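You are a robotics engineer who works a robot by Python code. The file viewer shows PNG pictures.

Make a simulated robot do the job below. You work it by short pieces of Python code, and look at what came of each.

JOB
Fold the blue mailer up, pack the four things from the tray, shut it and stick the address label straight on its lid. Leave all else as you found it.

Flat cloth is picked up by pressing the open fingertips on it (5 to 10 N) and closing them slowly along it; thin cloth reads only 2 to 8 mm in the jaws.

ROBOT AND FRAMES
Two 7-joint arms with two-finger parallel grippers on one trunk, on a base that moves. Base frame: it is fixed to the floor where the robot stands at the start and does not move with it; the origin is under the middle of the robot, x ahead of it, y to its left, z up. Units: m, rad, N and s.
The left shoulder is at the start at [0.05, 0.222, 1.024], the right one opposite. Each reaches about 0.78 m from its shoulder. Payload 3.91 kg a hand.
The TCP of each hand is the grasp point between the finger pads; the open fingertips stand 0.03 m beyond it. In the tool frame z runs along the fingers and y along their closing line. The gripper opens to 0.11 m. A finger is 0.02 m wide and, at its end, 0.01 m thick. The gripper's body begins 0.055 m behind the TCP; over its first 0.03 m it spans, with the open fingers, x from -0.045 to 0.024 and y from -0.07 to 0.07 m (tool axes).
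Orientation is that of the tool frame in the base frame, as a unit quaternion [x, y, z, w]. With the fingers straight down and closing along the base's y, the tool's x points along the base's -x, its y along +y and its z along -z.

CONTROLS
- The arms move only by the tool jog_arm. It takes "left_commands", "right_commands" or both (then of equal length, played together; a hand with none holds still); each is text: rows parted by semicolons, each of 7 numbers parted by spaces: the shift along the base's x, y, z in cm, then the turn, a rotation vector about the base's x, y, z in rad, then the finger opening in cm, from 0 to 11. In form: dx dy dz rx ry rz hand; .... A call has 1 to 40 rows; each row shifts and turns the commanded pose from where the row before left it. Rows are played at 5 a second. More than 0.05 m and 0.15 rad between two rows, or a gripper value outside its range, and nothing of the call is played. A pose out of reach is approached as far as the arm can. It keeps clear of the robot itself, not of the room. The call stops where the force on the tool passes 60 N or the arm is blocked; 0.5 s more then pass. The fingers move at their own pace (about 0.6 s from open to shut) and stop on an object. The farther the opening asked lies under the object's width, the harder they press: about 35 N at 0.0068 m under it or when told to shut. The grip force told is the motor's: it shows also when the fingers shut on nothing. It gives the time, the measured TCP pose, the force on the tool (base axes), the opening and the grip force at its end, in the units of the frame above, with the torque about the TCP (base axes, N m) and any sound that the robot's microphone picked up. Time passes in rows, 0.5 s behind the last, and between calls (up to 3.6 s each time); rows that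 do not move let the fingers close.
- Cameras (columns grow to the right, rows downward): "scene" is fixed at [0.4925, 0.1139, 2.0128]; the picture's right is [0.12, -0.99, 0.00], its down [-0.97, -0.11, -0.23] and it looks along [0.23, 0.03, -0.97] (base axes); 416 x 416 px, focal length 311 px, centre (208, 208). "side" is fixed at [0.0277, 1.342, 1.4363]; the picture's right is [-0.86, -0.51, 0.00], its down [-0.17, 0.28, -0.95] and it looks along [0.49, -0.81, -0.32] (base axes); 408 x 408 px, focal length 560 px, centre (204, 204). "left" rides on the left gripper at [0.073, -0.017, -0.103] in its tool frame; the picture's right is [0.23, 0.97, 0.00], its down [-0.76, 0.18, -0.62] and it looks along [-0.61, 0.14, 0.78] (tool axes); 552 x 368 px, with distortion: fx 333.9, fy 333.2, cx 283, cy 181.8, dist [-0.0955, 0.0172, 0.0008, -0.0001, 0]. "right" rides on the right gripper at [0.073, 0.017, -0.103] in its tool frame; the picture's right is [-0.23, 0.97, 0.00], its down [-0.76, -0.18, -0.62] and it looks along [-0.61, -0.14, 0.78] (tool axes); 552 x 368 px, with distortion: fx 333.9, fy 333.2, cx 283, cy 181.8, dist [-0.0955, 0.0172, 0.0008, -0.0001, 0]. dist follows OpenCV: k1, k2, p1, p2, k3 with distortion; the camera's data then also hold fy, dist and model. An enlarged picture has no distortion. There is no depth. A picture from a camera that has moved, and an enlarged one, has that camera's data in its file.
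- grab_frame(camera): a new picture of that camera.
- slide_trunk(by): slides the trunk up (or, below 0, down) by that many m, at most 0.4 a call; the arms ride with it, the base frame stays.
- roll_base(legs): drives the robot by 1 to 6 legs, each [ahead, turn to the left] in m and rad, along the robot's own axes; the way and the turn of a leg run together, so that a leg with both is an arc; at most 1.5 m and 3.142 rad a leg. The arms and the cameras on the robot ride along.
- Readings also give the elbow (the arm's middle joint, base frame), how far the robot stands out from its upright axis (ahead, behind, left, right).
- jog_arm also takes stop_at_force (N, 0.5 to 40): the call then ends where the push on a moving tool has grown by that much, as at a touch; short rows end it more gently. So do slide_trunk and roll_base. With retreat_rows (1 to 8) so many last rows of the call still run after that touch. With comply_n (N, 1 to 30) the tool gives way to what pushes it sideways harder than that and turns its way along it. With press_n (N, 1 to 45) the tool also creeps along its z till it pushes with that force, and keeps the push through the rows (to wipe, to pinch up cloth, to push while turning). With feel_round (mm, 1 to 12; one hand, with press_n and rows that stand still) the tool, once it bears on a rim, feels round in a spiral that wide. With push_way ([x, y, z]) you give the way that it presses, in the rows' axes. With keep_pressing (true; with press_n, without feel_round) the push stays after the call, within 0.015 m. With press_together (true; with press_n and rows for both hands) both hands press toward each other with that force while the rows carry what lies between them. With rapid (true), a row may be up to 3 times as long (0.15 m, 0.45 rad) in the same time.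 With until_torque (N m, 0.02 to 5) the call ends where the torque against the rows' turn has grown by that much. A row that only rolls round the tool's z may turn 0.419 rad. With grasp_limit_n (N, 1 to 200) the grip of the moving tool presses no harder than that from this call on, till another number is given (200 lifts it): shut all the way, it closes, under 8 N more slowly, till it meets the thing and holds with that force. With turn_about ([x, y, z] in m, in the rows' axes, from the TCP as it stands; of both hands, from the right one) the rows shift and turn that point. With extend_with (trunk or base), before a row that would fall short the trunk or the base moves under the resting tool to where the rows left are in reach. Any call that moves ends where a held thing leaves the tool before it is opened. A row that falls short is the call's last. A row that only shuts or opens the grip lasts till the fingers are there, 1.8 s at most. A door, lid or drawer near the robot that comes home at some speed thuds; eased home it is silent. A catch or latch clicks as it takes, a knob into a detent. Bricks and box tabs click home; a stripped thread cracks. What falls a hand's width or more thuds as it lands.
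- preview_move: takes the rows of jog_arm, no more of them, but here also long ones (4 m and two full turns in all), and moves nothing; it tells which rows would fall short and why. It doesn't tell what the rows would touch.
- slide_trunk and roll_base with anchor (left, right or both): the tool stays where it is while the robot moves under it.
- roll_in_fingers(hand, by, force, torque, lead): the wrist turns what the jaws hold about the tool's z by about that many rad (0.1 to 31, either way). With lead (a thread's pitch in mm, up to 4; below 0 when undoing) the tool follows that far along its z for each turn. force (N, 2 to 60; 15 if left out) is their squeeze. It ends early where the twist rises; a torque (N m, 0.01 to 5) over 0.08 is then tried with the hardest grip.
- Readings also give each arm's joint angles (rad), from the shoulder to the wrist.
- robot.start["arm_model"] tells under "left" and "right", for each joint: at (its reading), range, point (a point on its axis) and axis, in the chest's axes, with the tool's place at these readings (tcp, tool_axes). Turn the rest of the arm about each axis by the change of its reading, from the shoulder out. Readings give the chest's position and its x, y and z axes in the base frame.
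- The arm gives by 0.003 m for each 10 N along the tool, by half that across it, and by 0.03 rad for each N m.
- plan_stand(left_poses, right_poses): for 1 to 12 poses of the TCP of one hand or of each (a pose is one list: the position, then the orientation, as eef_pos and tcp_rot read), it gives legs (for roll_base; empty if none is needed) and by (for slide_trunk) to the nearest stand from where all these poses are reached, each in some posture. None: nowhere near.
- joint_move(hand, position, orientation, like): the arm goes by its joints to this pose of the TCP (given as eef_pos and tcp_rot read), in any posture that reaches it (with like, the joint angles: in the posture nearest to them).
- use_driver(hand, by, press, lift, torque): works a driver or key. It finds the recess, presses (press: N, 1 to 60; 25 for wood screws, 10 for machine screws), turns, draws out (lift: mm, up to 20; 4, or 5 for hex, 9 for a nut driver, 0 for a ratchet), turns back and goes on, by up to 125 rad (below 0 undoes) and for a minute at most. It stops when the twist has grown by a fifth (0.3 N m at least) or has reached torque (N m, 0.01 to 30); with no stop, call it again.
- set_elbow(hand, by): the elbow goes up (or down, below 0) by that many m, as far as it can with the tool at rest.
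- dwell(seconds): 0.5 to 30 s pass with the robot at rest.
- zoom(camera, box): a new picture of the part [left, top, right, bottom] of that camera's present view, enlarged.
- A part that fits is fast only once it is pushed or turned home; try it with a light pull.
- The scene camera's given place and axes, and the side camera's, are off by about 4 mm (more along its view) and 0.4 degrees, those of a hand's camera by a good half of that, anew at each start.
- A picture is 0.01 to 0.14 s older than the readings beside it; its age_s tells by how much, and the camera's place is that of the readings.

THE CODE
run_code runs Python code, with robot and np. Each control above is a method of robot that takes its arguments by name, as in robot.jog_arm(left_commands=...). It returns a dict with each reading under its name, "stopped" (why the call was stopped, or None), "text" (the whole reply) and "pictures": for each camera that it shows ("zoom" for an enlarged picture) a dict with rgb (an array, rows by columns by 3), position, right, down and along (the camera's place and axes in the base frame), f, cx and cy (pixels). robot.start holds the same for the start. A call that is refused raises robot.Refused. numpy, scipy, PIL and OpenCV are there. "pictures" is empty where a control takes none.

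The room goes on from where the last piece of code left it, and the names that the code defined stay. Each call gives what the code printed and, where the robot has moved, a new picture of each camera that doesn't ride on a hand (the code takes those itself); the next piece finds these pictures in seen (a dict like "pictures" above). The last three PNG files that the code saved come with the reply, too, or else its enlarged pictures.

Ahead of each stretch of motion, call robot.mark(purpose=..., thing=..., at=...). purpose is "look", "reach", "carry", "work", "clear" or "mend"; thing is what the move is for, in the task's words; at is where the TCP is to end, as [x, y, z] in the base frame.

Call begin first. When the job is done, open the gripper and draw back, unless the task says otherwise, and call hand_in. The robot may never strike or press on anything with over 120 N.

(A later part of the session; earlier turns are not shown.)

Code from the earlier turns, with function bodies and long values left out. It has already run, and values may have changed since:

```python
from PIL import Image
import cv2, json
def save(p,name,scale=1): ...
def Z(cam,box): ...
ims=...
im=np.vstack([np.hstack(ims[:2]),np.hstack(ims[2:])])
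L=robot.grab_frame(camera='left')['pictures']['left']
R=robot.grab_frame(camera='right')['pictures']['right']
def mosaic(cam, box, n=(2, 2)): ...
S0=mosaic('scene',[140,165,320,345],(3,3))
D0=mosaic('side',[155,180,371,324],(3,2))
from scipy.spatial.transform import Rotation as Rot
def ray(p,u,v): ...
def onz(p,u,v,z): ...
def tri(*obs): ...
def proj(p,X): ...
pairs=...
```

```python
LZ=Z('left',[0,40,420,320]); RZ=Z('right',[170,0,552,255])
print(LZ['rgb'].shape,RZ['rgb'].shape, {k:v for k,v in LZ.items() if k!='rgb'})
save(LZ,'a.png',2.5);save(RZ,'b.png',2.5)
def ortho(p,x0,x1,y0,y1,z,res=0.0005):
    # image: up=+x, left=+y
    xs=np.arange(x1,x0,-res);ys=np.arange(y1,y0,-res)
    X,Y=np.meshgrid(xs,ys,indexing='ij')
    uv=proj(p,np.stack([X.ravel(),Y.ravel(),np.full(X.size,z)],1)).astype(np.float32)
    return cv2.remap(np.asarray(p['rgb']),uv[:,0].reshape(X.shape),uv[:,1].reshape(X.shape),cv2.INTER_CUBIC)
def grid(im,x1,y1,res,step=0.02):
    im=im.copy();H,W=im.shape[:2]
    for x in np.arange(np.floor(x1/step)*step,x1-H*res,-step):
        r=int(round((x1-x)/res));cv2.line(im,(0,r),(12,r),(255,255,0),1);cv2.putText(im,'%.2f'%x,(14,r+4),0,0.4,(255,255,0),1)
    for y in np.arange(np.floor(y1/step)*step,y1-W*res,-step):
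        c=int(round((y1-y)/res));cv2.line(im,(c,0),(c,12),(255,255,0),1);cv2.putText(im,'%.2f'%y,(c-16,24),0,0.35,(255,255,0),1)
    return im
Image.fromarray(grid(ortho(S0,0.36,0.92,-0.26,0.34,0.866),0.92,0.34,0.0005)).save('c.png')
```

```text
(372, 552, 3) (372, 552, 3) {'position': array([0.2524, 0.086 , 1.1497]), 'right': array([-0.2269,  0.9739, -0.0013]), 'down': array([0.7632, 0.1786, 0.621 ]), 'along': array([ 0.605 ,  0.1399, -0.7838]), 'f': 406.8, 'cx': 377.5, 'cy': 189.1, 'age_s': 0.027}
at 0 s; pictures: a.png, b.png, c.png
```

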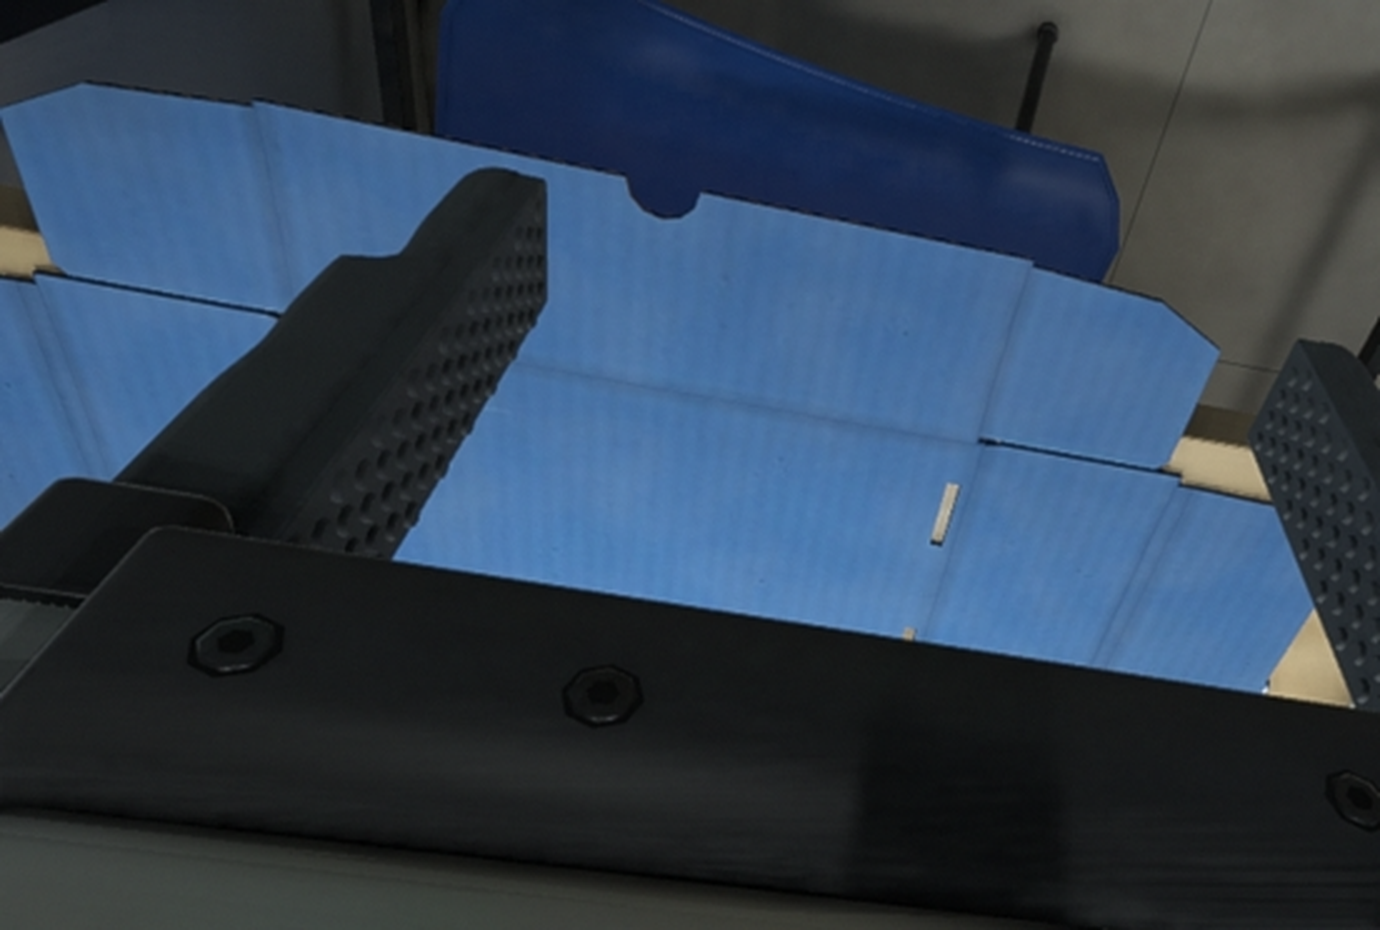

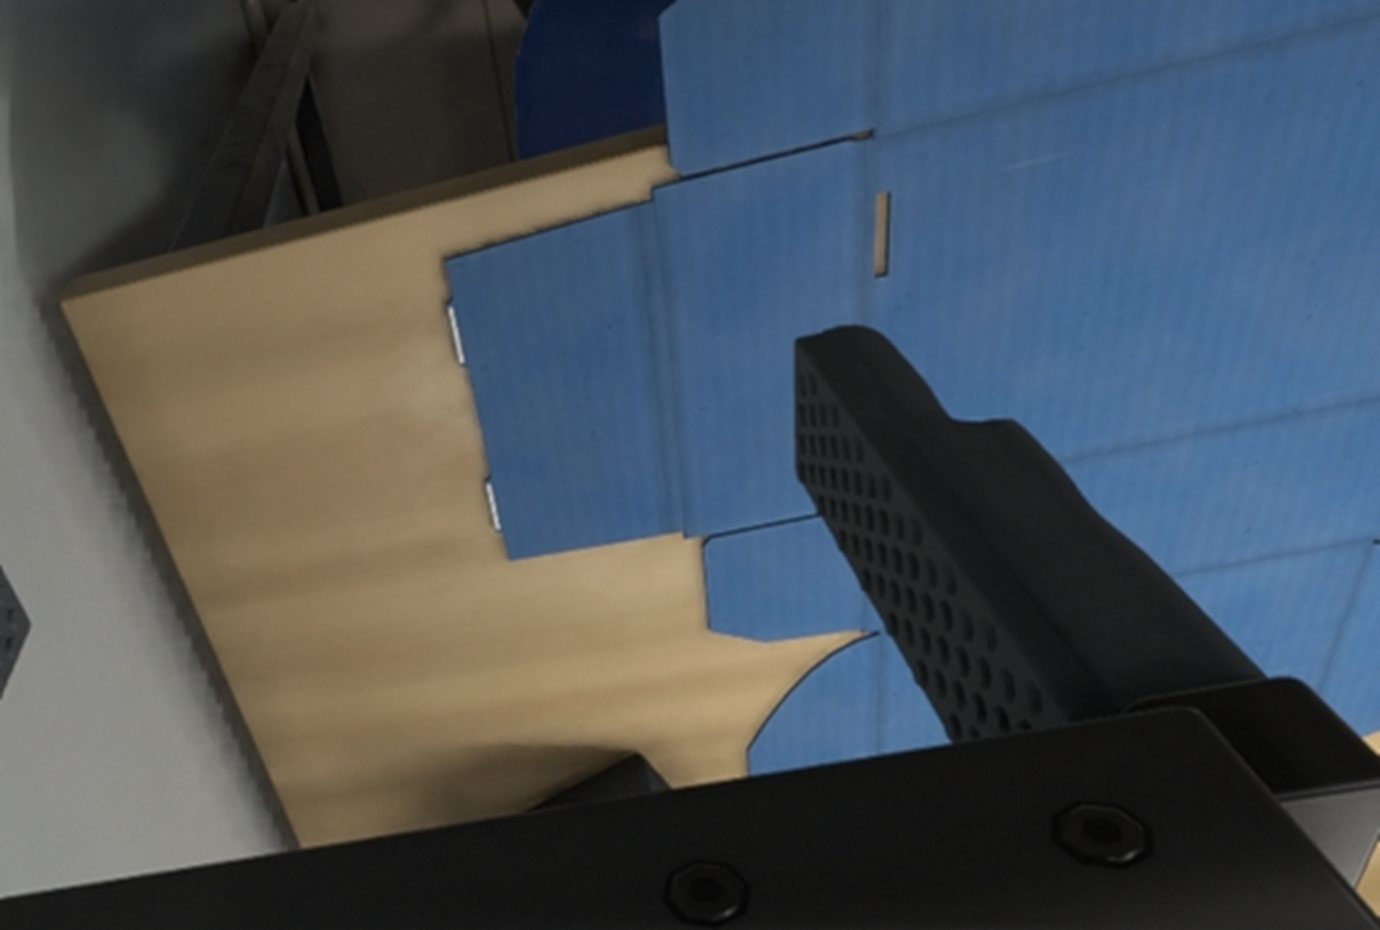

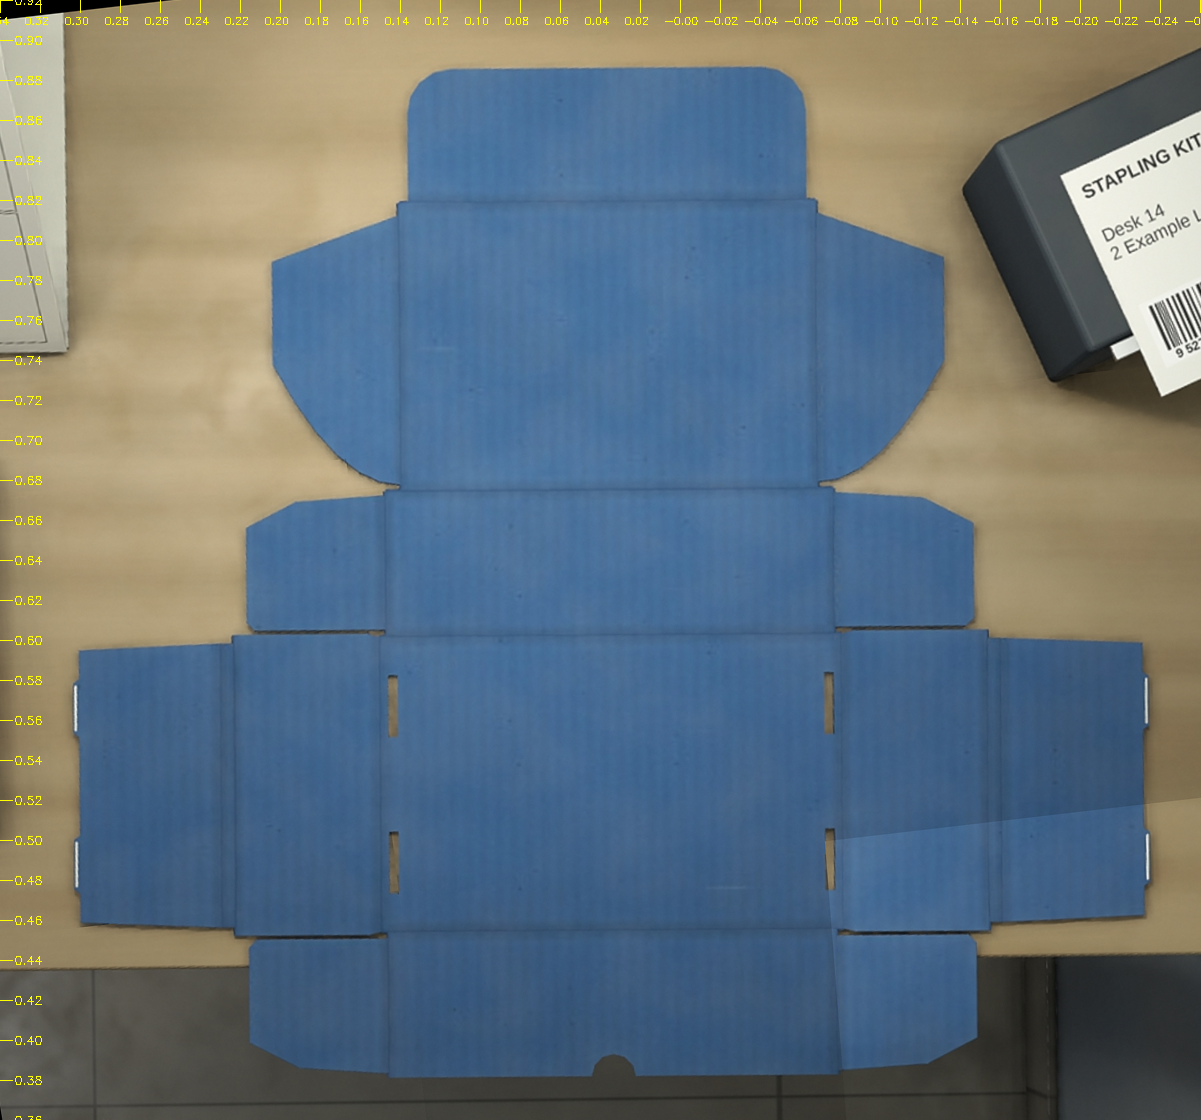

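```python
from scipy.optimize import least_squares
def s25(a): return ((a[0]+0.5)/2.5-0.5,(a[1]+0.5)/2.5-0.5)
OB={}
for k,(a,b) in pairs.items(): OB[k]={'S':a,'D':b}
def add(k,**kw):
    OB.setdefault(k,{})
    for c,v in kw.items(): OB[k][c]=s25(v) if c in 'LR' else v
add('front L',L=(1033,261));add('front R',L=(253,100));add('slot L near b',L=(953,484))
add('slot L near a',S=(418,773),L=(937,545),D=(740,423));add('slot L far b',S=(429,682),L=(910,629),D=(639,401))
add('notchL',S=(584,1042),L=(701,192));add('notchR',S=(627,1047),L=(627,176))
add('earFL1',S=(299,998),L=(1163,299),D=(962,529));add('earFL2',S=(253,967),L=(1220,349),D=(912,544))
add('earFR1',S=(918,1069),L=(88,83),D=(1172,280));add('earFR2',S=(968,1049),L=(1,107),R=(659,14),D=(1161,259))
add('outLn',S=(253,859),L=(1182,476),D=(779,521));add('outRn',S=(987,941),L=(35,270),R=(652,187),D=(1057,235))
add('Rinner near',R=(446,259));add('Rinner far',R=(510,560));add('outRf',S=(1002,645),R=(685,538),D=(779,186))
add('slot R near b',R=(883,192));add('slot R near a',S=(838,820),R=(881,277),D=(908,266))
add('earBR1',S=(995,542),R=(708,630),D=(682,172));add('earBR2',S=(947,512),R=(765,642),D=(640,183))
CAM={'S':S0,'D':D0,'L':LZ,'R':RZ}
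def corr(p,v):
    q=dict(p);Rm=Rot.from_rotvec(v[3:6]).as_matrix()
    q['position']=np.array(p['position'])+v[:3]
    for a in('right','down','along'): q[a]=Rm@np.array(p[a])
    return q
names=list(OB)
X0=np.array([onz(S0,*OB[k]['S'],0.866)[:2] for k in names])
def res(v):
    cams={c:corr(CAM[c],v[6*i:6*i+6]) for i,c in enumerate('SDLR')}
    z=v[24];P=v[25:].reshape(-1,2);r=[]
    for k,xy in zip(names,P):
        for c,uv in OB[k].items():
            r+=list((proj(cams[c],[xy[0],xy[1],z])[0]-uv)/({'S':1.2,'D':2.0,'L':0.7,'R':0.7}[c]))
    for i,c in enumerate('SDLR'):
        s=1 if c in 'SD' else 0.55
        r+=list(v[6*i:6*i+3]/(0.003*s))+list(v[6*i+3:6*i+6]/(0.0045*s))
    return np.array(r)
sol=least_squares(res,np.r_[np.zeros(24),0.866,X0.ravel()],loss='soft_l1',x_scale=0.001)
v=sol.x;print(v[:24].reshape(4,6),v[24],np.sqrt(np.mean(sol.fun**2)))
cov=np.linalg.inv(sol.jac.T@sol.jac);print('sd z',np.sqrt(cov[24,24]),np.sqrt(cov[25,25]),np.sqrt(cov[26,26]))
for k,xy in zip(names,v[25:].reshape(-1,2)):print(k,xy)
CS=v[0:6].copy();CD=v[6:12].copy();CLw=v[12:18].copy();CRw=v[18:24].copy()
```

```text
[[ 0.001  -0.0005 -0.0026  0.0001 -0.0024  0.0016]
 [ 0.0006  0.0005  0.0011  0.0034  0.0007 -0.0025]
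 [-0.0008  0.0002 -0.0008  0.0014  0.0014 -0.0004]
 [ 0.0003 -0.0002  0.0013 -0.0001 -0.0018  0.0013]] 0.8608596094761569 0.4393567383362753
sd z 0.001787734278436933 0.0016733324061952088 0.0015144184254293756
Linner far [0.5981 0.3008]
Linner near [0.462  0.2992]
Rinner far [ 0.6031 -0.2317]
Rinner near [ 0.4673 -0.2332]
Lwing corner [0.7933 0.2047]
Rwing corner [ 0.7965 -0.1324]
lid FL [0.8234 0.1411]
lid FR [ 0.8254 -0.0683]
slot L far a [0.5862 0.1434]
slot L near b [0.4771 0.142 ]
slot R far a [ 0.5883 -0.0751]
slot R near b [ 0.4792 -0.0765]
front L [0.3853 0.1453]
front R [ 0.3873 -0.0804]
slot L near a [0.5078 0.1428]
slot L far b [0.5553 0.1427]
notchL [0.386  0.0434]
notchR [0.3861 0.0218]
earFL1 [0.3894 0.1896]
earFL2 [0.4021 0.2145]
earFR1 [ 0.3927 -0.1247]
earFR2 [ 0.4053 -0.1499]
outLn [0.4553 0.2221]
outRn [ 0.4588 -0.1564]
outRf [ 0.6095 -0.1547]
slot R near a [ 0.5101 -0.0759]
earBR1 [ 0.6631 -0.1477]
earBR2 [ 0.6761 -0.1215]
at 0 s; pictures: none, as the robot has not moved
```

```python
def ZS(box): return corr(Z('scene',box),CS)
def ZD(box): return corr(Z('side',box),CD)
a=Z('side',[215,245,300,300]);b=Z('side',[160,205,235,260]);c=Z('side',[290,195,365,260]);d=Z('side',[290,20,408,230])
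Image.fromarray(np.vstack([np.hstack([a['rgb'],b['rgb']]),np.hstack([c['rgb'],d['rgb']])])).resize((1400,1400),Image.LANCZOS).save('a.png')
SF=corr(mosaic('scene',[0,0,416,416],(3,3)),CS)
Image.fromarray(grid(ortho(SF,0.1,1.15,-0.5,0.8,0.858,0.001),1.15,0.8,0.001,0.05)).save('b.png')
S0c=corr(S0,CS);D0c=corr(D0,CD)
Image.fromarray(grid(ortho(S0c,0.36,0.92,-0.26,0.34,0.861),0.92,0.34,0.0005)).save('c.png')
```

```text
at 0 s; pictures: a.png, b.png, c.png
```

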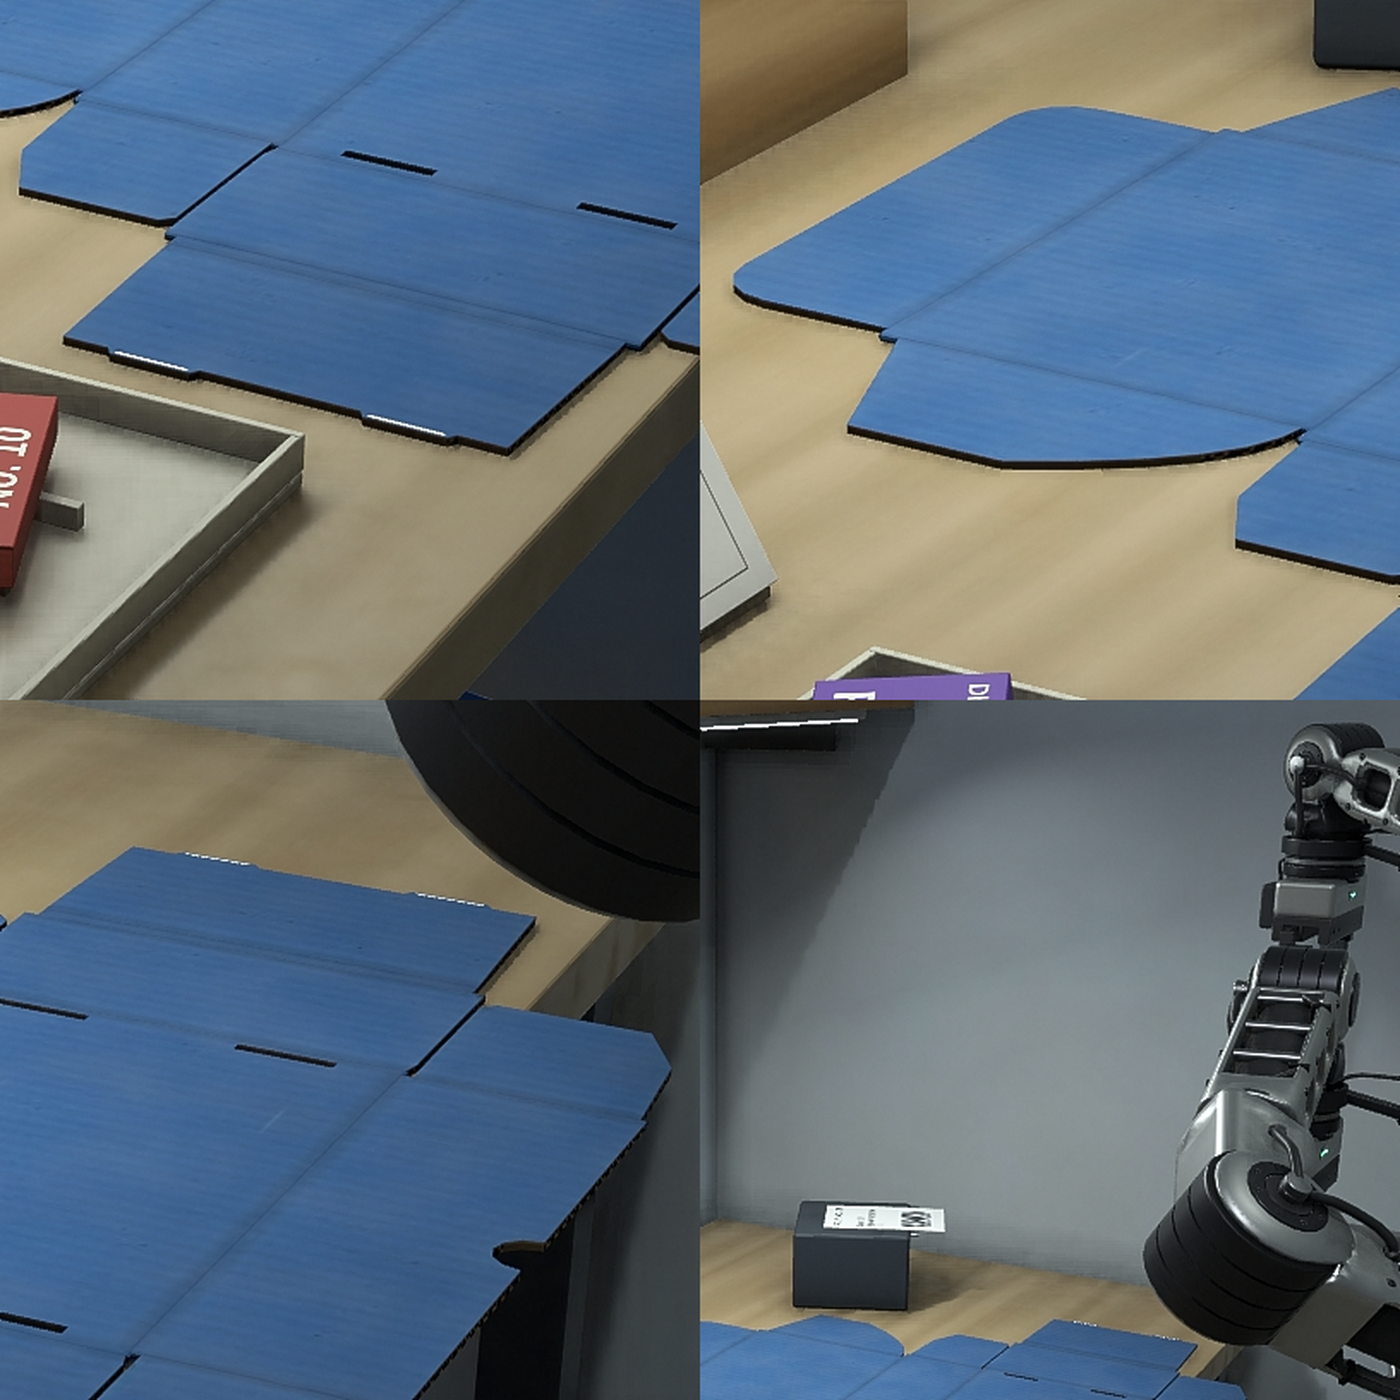

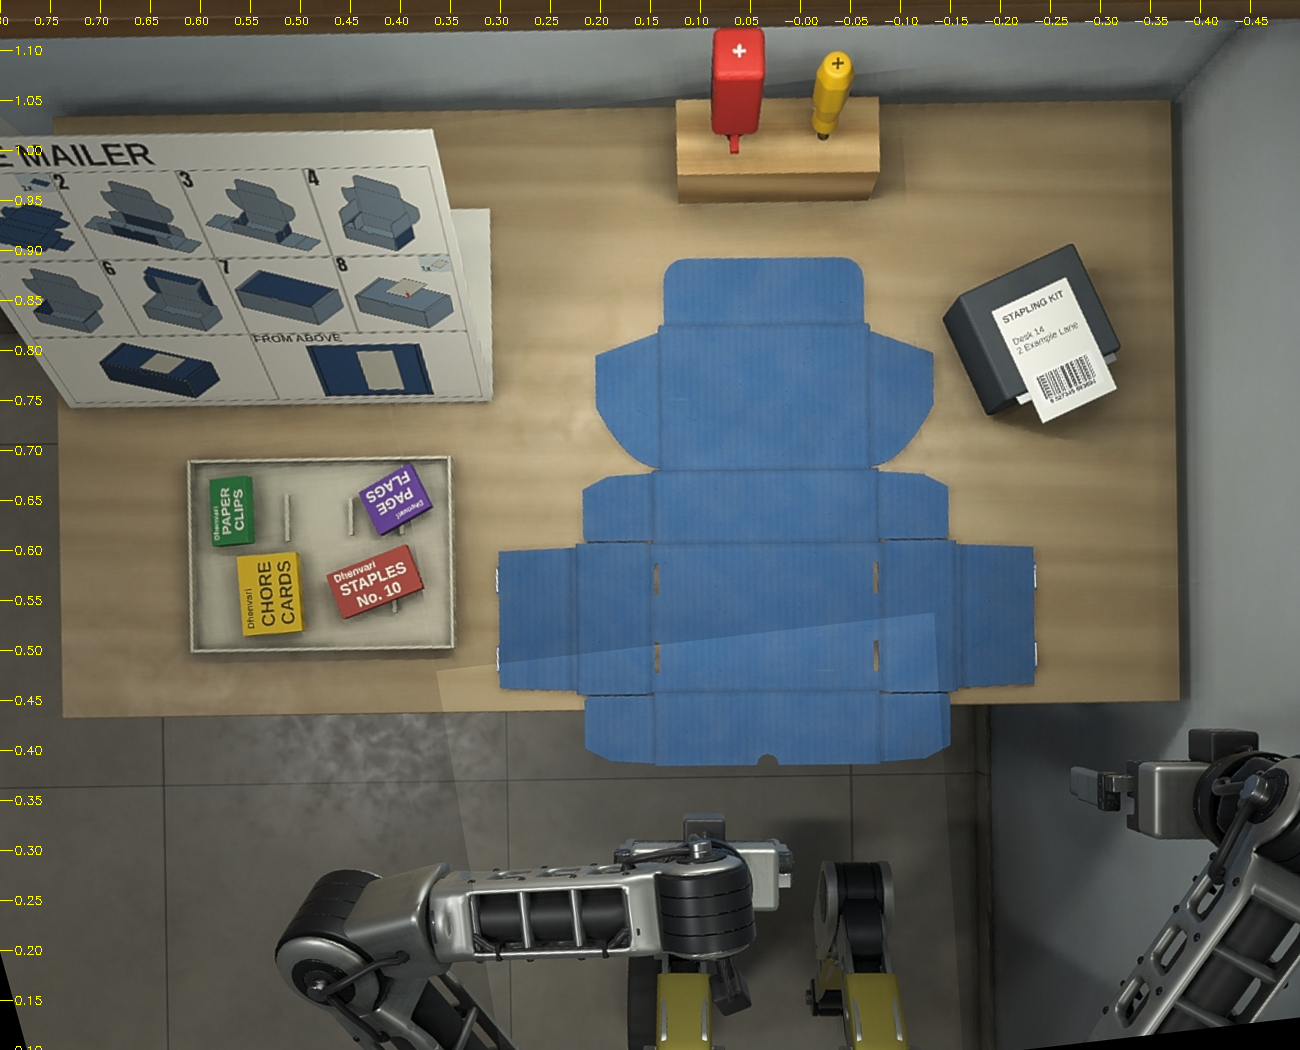

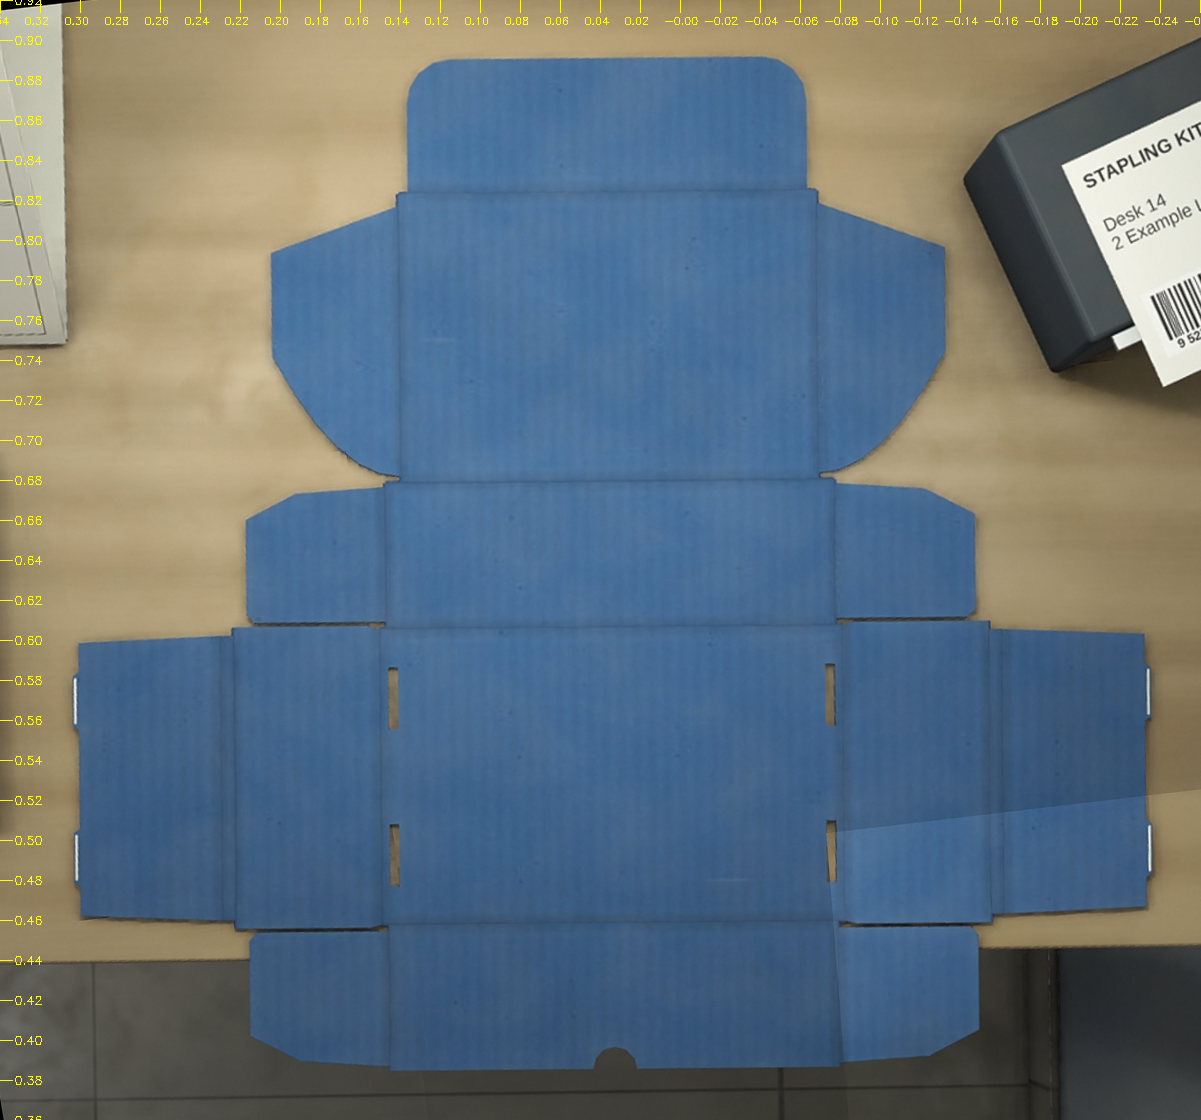

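```python
AM=robot.start['arm_model']
def rotm(axis,a):
    x,y,z=axis;c=np.cos(a);s=np.sin(a);C=1-c
    return np.array([[c+x*x*C,x*y*C-z*s,x*z*C+y*s],[y*x*C+z*s,c+y*y*C,y*z*C-x*s],[z*x*C-y*s,z*y*C+x*s,c+z*z*C]])
ARM={}
for h in('left','right'):
    m=AM[h];ax=np.array(m['axis']);ax/=np.linalg.norm(ax,axis=1)[:,None]
    ARM[h]=dict(q0=np.array(m['at']),rng=np.array(m['range']),pt=np.array(m['point']),ax=ax,tcp=np.array(m['tcp']),R=Rot.from_matrix(np.array(m['tool_axes']).T).as_matrix())
def fk(h,q,chest=np.array([0,0,1.0237]),full=False):
    A=ARM[h];R=np.eye(3);t=np.array(chest,float);pts=[];axs=[]
    for i in range(7):
        pts.append(R@A['pt'][i]+t);axs.append(R@A['ax'][i])
        Ri=rotm(A['ax'][i],q[i]-A['q0'][i]);t=t+R@(A['pt'][i]-Ri@A['pt'][i]);R=R@Ri
    p=R@A['tcp']+t
    return (p,R@A['R'],np.array(pts),np.array(axs)) if full else (p,R@A['R'])
for h in ARM:
    p,R,pts,axs=fk(h,np.zeros(7),full=True);print(h,p,'\n',R,'\n',pts,'\n',axs)
r=robot.preview_move(left_commands='0 0 -18 0 -1.57 0 4')
print(r)
r=robot.preview_move(right_commands='0 20 -30 0 -1.57 0 4')
print(r)
print(robot.plan_stand(left_poses=[[0.65,0.55,0.9,0,1,0,0]]))
print([a for a in dir(robot) if not a.startswith('_')])
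```

```text
left [0.0501 0.2222 0.248 ] 
 [[-1.      0.      0.    ]
 [ 0.      1.     -0.0001]
 [-0.     -0.0001 -1.    ]] 
 [[0.05   0.1578 1.0237]
 [0.05   0.2222 1.0237]
 [0.05   0.2222 0.9344]
 [0.07   0.2222 0.7261]
 [0.0499 0.2222 0.6338]
 [0.05   0.2222 0.438 ]
 [0.0501 0.2222 0.383 ]] 
 [[ 0.     -1.      0.    ]
 [ 1.      0.      0.0001]
 [-0.      0.0001  1.    ]
 [-0.     -1.      0.0001]
 [-0.0001  0.0001  1.    ]
 [-0.     -1.      0.    ]
 [-0.      0.0001  1.    ]]
right [ 0.05   -0.2222  0.2481] 
 [[-1.     -0.0002 -0.0001]
 [-0.0002  1.     -0.0001]
 [ 0.0001 -0.0001 -1.    ]] 
 [[ 0.05   -0.1578  1.0237]
 [ 0.05   -0.2222  1.0237]
 [ 0.05   -0.2222  0.9344]
 [ 0.0701 -0.2221  0.7261]
 [ 0.0501 -0.2222  0.634 ]
 [ 0.05   -0.2222  0.4381]
 [ 0.05   -0.2222  0.3831]] 
 [[ 0.     -1.      0.    ]
 [-1.      0.      0.    ]
 [-0.      0.     -1.    ]
 [ 0.0001 -1.      0.    ]
 [-0.     -0.0001 -1.    ]
 [ 0.0001 -1.      0.0001]
 [-0.0001 -0.0001 -1.    ]]
{'stopped': None, 'text': 'left hand would fall short: row 1 (row 1: joint 4 at its end (1 is at the shoulder); short by 0.103 m and 0.89 rad; the last pose is in reach with the trunk moved by 0.05 m; with extend_with the robot looks for a place from which the rows are in reach)', 'left hand would fall short': 'row 1 (row 1: joint 4 at its end (1 is at the shoulder); short by 0.103 m and 0.89 rad; the last pose is in reach with the trunk moved by 0.05 m; with extend_with the robot looks for a place from which the rows are in reach)', 'pictures': {}}
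{'stopped': None, 'text': "right hand would fall short: row 1 (row 1: the arm would meet the robot's body; short by 0.36 m and 1.571 rad; another posture of the arm reaches the last pose; with extend_with the robot looks for a place from which the rows are in reach)", 'right hand would fall short': "row 1 (row 1: the arm would meet the robot's body; short by 0.36 m and 1.571 rad; another posture of the arm reaches the last pose; with extend_with the robot looks for a place from which the rows are in reach)", 'pictures': {}}
{'stopped': None, 'text': 'legs: [[0.0, 0.983], [0.2704, 0.0], [0.0, -0.983]]\nby: 0.0', 'legs': [[0.0, 0.983], [0.2704, 0.0], [0.0, -0.983]], 'by': 0.0, 'pictures': {}}
['Refused', 'start']
at 0 s; pictures: scene, side
```

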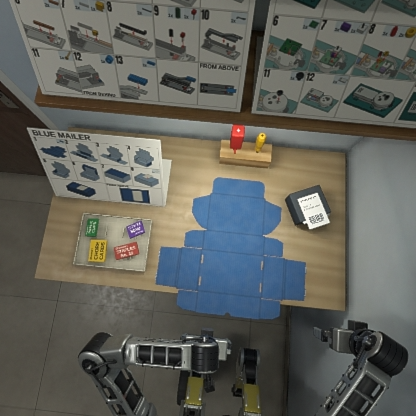

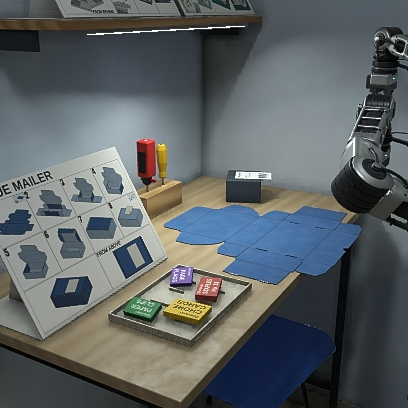

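```python
a=corr(mosaic('scene',[120,296,360,416],(4,2)),CS);save(a,'a.png',0.9)
b=ZD([190,290,390,408]);save(b,'b.png',2.5)
print(b['f'],b['cx'],b['cy'])
A1=a;B1=b
Image.fromarray(grid(ortho(SF,-0.35,0.55,-0.6,0.9,0.0,0.00125),0.55,0.9,0.00125,0.05)).save('c.png')
```

```text
1143.4 28.6 -8.2
at 0 s; pictures: a.png, b.png, c.png
```

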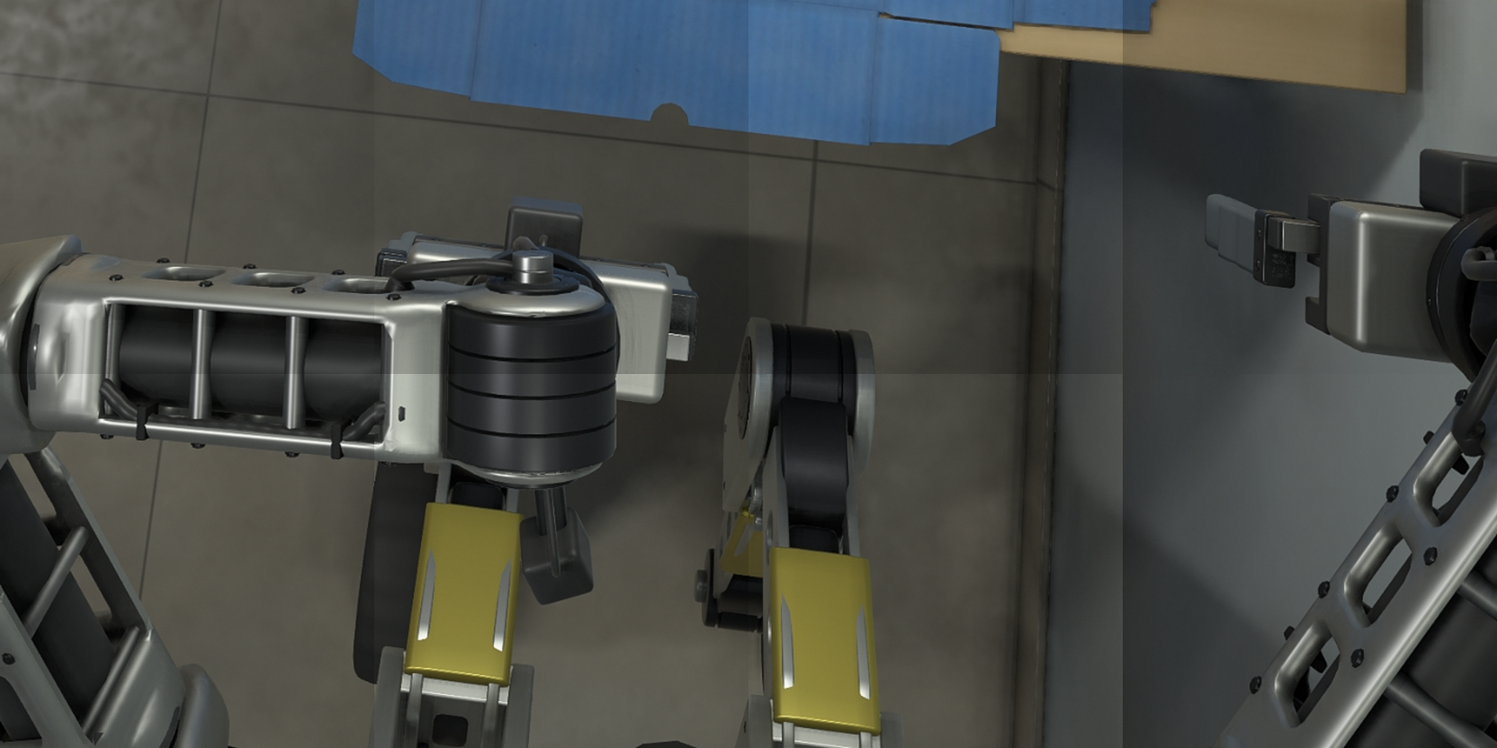

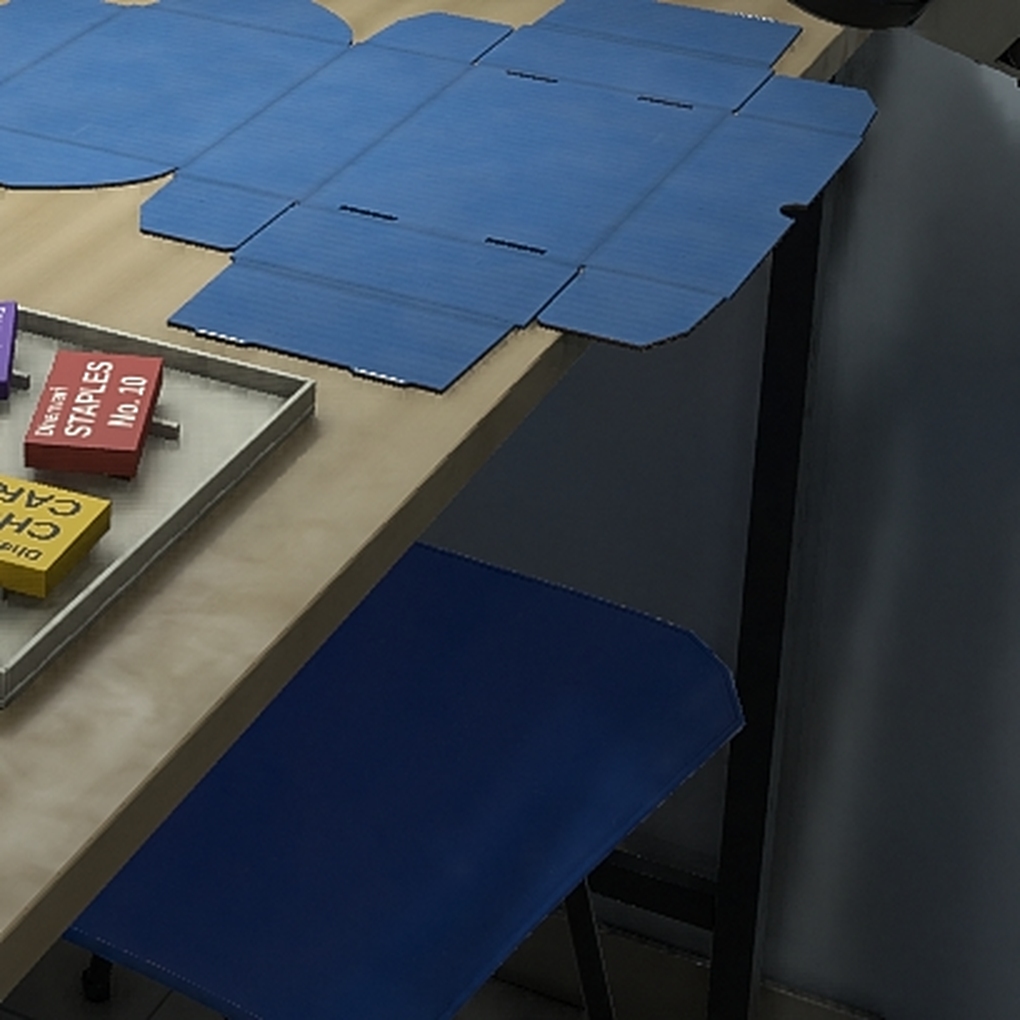

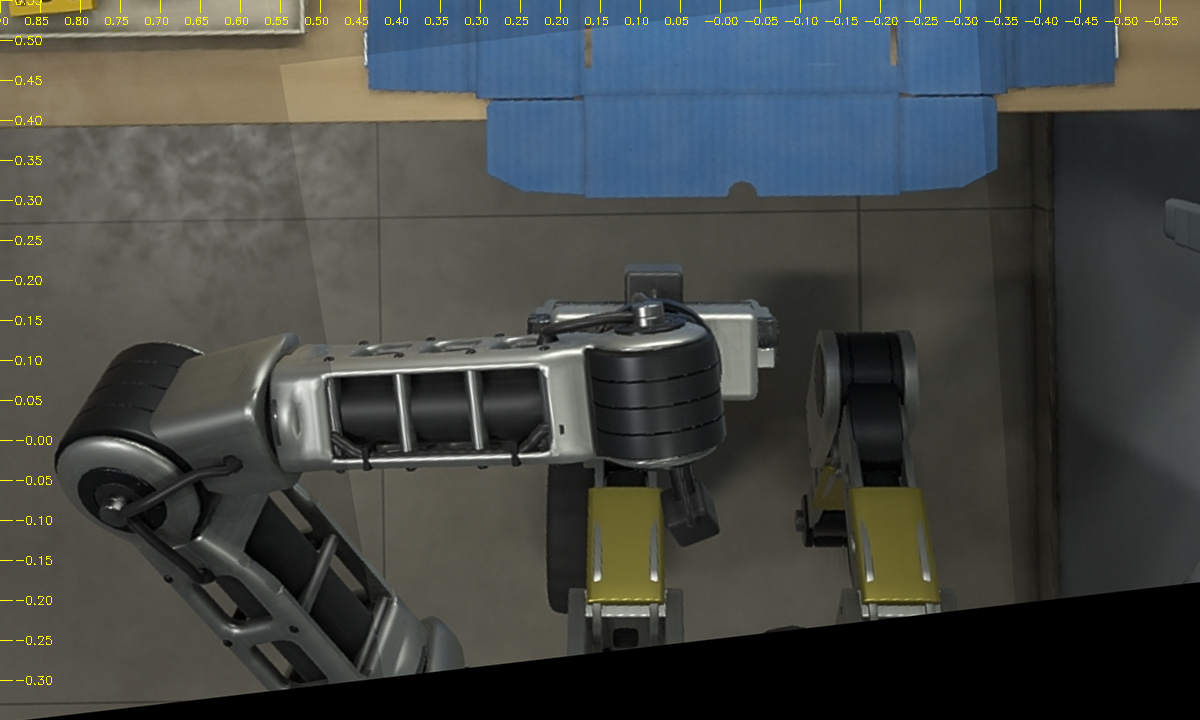

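```python
D=np.deg2rad
def RX(a):return rotm((1,0,0),a)
def RY(a):return rotm((0,1,0),a)
def RZ_(a):return rotm((0,0,1),a)
def T(R=np.eye(3),p=(0,0,0)):
    M=np.eye(4);M[:3,:3]=R;M[:3,3]=p;return M
def tr(*p):return T(p=p)
inv=np.linalg.inv
def ap(M,P):P=np.asarray(P,float);return P@M[:3,:3].T+M[:3,3]
def tool(z,x):
    z=np.array(z,float);z/=np.linalg.norm(z);x=np.array(x,float);x=x-z*(x@z);x/=np.linalg.norm(x);return np.stack([x,np.cross(z,x),z],1)
def at_tip(tip,R):return T(R,np.array(tip,float)-0.03*R[:,2])
# ---- box model: origin mid-plane of bottom panel; u ahead, v left
BW=0.0740;BL=0.1158;BH=0.0735;EV=0.1128;LW=0.1440;LV=0.1047
BOX0=T(RZ_(0.0105),(0.5335,0.0338,0.8595))
ANG0=dict(F=0,B=0,lid=0,tuck=0,eFL=0,eFR=0,eBL=0,eBR=0,wL=0,wR=0,oL=0,oR=0,bL=0,bR=0,iL=0,iR=0)
def frames(B,a):
    a={k:D(v) for k,v in a.items()};f={'bot':B}
    f['F']=B@tr(-BW,0,0)@T(RY(a['F']));f['B']=B@tr(BW,0,0)@T(RY(-a['B']))
    f['lid']=f['B']@tr(BH,0,0)@T(RY(-a['lid']));f['tuck']=f['lid']@tr(LW,0,0)@T(RY(-a['tuck']))
    for s,sg in(('L',1),('R',-1)):
        f['eF'+s]=f['F']@tr(0,sg*EV,0)@T(RX(sg*a['eF'+s]));f['eB'+s]=f['B']@tr(0,sg*EV,0)@T(RX(sg*a['eB'+s]))
        f['w'+s]=f['lid']@tr(0,sg*LV,0)@T(RX(sg*a['w'+s]))
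        f['o'+s]=B@tr(0,sg*BL,0)@T(RX(sg*a['o'+s]));f['b'+s]=f['o'+s]@tr(0,sg*0.0732,0)@T(RX(sg*a['b'+s]));f['i'+s]=f['b'+s]@tr(0,sg*0.0065,0)@T(RX(sg*a['i'+s]))
    return f
POLY={'bot':[(-BW,-BL),(BW,-BL),(BW,BL),(-BW,BL)],'F':[(0,-EV),(0,EV),(-BH,EV),(-BH,-EV)],'B':[(0,-EV),(0,EV),(BH,EV),(BH,-EV)],
'lid':[(0,-LV),(0,LV),(LW,LV),(LW,-LV)],'tuck':[(0,-.0995),(0,.0995),(.05,.0995),(.061,.093),(.066,.08),(.066,-.08),(.061,-.093),(.05,-.0995)]}
for s,sg in(('L',1),('R',-1)):
    ear=[(0.003,0),(0.003,0.069),(0.055,0.069),(0.068,0.0445),(0.071,0)]
    POLY['eB'+s]=[(x,sg*y) for x,y in ear];POLY['eF'+s]=[(-x,sg*y) for x,y in ear]
    POLY['w'+s]=[(x,sg*y) for x,y in[(0.003,0),(0.006,0.014),(0.014,0.028),(0.035,0.047),(0.062,0.064),(0.114,0.064),(0.137,0)]]
    POLY['o'+s]=[(-.0755,0),(.0755,0),(.0755,sg*.0732),(-.0755,sg*.0732)]
    POLY['b'+s]=[(-.0715,0),(.0715,0),(.0715,sg*.0065),(-.0715,sg*.0065)]
    POLY['i'+s]=[(-.0715,0),(.0715,0),(.068,sg*.0712),(-.068,sg*.0712)]
def outline(B,a):
    f=frames(B,a);return {k:ap(f[k],[(x,y,0) for x,y in POLY[k]]) for k in POLY}
def draw(p,B,a,im=None,col=(255,255,0)):
    im=np.ascontiguousarray(p['rgb']).copy() if im is None else im
    for k,P in outline(B,a).items():
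        cv2.polylines(im,[(proj(p,P)*8).round().astype(np.int32)],True,col,1,cv2.LINE_AA,3)
    return im
Image.fromarray(draw(S0c,BOX0,ANG0)).save('a.png')
# ---- analytic IK (swivel psi: 0 = elbow down, +90 = outward, 180 = up)
L1=0.2976;L2=0.2881;OF=0.02
def ik(h,M,psi,base,flip):
    # base=(x,y,chest z), heading 0
    sg=1 if h=='left' else -1
    S=np.array([base[0]+0.05,base[1]+sg*0.2222,base[2]]);W=M[:3,3]-0.19*M[:3,2];d=np.linalg.norm(W-S)
    a=np.hypot(L1,OF);b=np.hypot(L2,OF);c=(d*d-a*a-b*b)/(2*a*b)
    if abs(c)>1:return None
    q4=np.arccos(c)-np.arctan(OF/L1)-np.arctan(OF/L2)
    q4=np.arccos(c)+np.arctan(OF/L1)+np.arctan(OF/L2)
    e0=np.array([OF,0,-L1]);w0=e0+RY(-q4)@np.array([-OF,0,-L2])
    n=(W-S)/d;dn=np.array([-0.3,0,-1.0]);dn-=n*(dn@n);dn/=np.linalg.norm(dn);out=np.cross(dn,n)*(-sg)
    ed=np.cos(psi)*dn+np.sin(psi)*out
    n0=w0/np.linalg.norm(w0);ed0=e0-n0*(e0@n0);ed0/=np.linalg.norm(ed0)
    Rs=np.stack([n,ed,np.cross(n,ed)],1)@np.stack([n0,ed0,np.cross(n0,ed0)],1).T
    y,x,z=Rot.from_matrix(Rs).as_euler('YXZ');q1=-y;q2=sg*x;q3=sg*z
    if q1<-1.6:q1+=2*np.pi
    Rw=(Rs@RY(-q4)).T@M[:3,:3]@np.diag([-1,1,-1.])
    z1,y2,z3=Rot.from_matrix(Rw).as_euler('ZYZ')
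    if flip: z1,y2,z3=z1+np.pi,-y2,z3+np.pi
    w=lambda t:(t+np.pi)%(2*np.pi)-np.pi
    return np.array([q1,q2,q3,q4,w(sg*z1),-y2,w(sg*z3)]),S+Rs@e0
for h in ARM:
    p,R=fk(h,ARM[h]['q0'])
    best=min(((np.abs(ik(h,T(R,p),D(ps),(0,0,1.0237),fl)[0]-ARM[h]['q0']).max(),ps,fl) for ps in range(-180,180) for fl in(0,1)))
    print(h,best,ik(h,T(R,p),D(best[1]),(0,0,1.0237),best[2]))
```

```text
left (np.float64(0.005445361663879433), 103, 0) (array([ 2.0341,  0.5923, -1.346 ,  1.9247,  2.1219, -1.8605,  1.4602]), array([0.2786, 0.3722, 1.1429]))
right (np.float64(0.0004986022326405326), -138, 1) (array([ 2.8205, -0.4103,  2.4456,  1.3043,  0.5309,  1.8025,  2.6468]), array([ 0.1523, -0.1152,  1.2827]))
at 0 s; pictures: a.png
```

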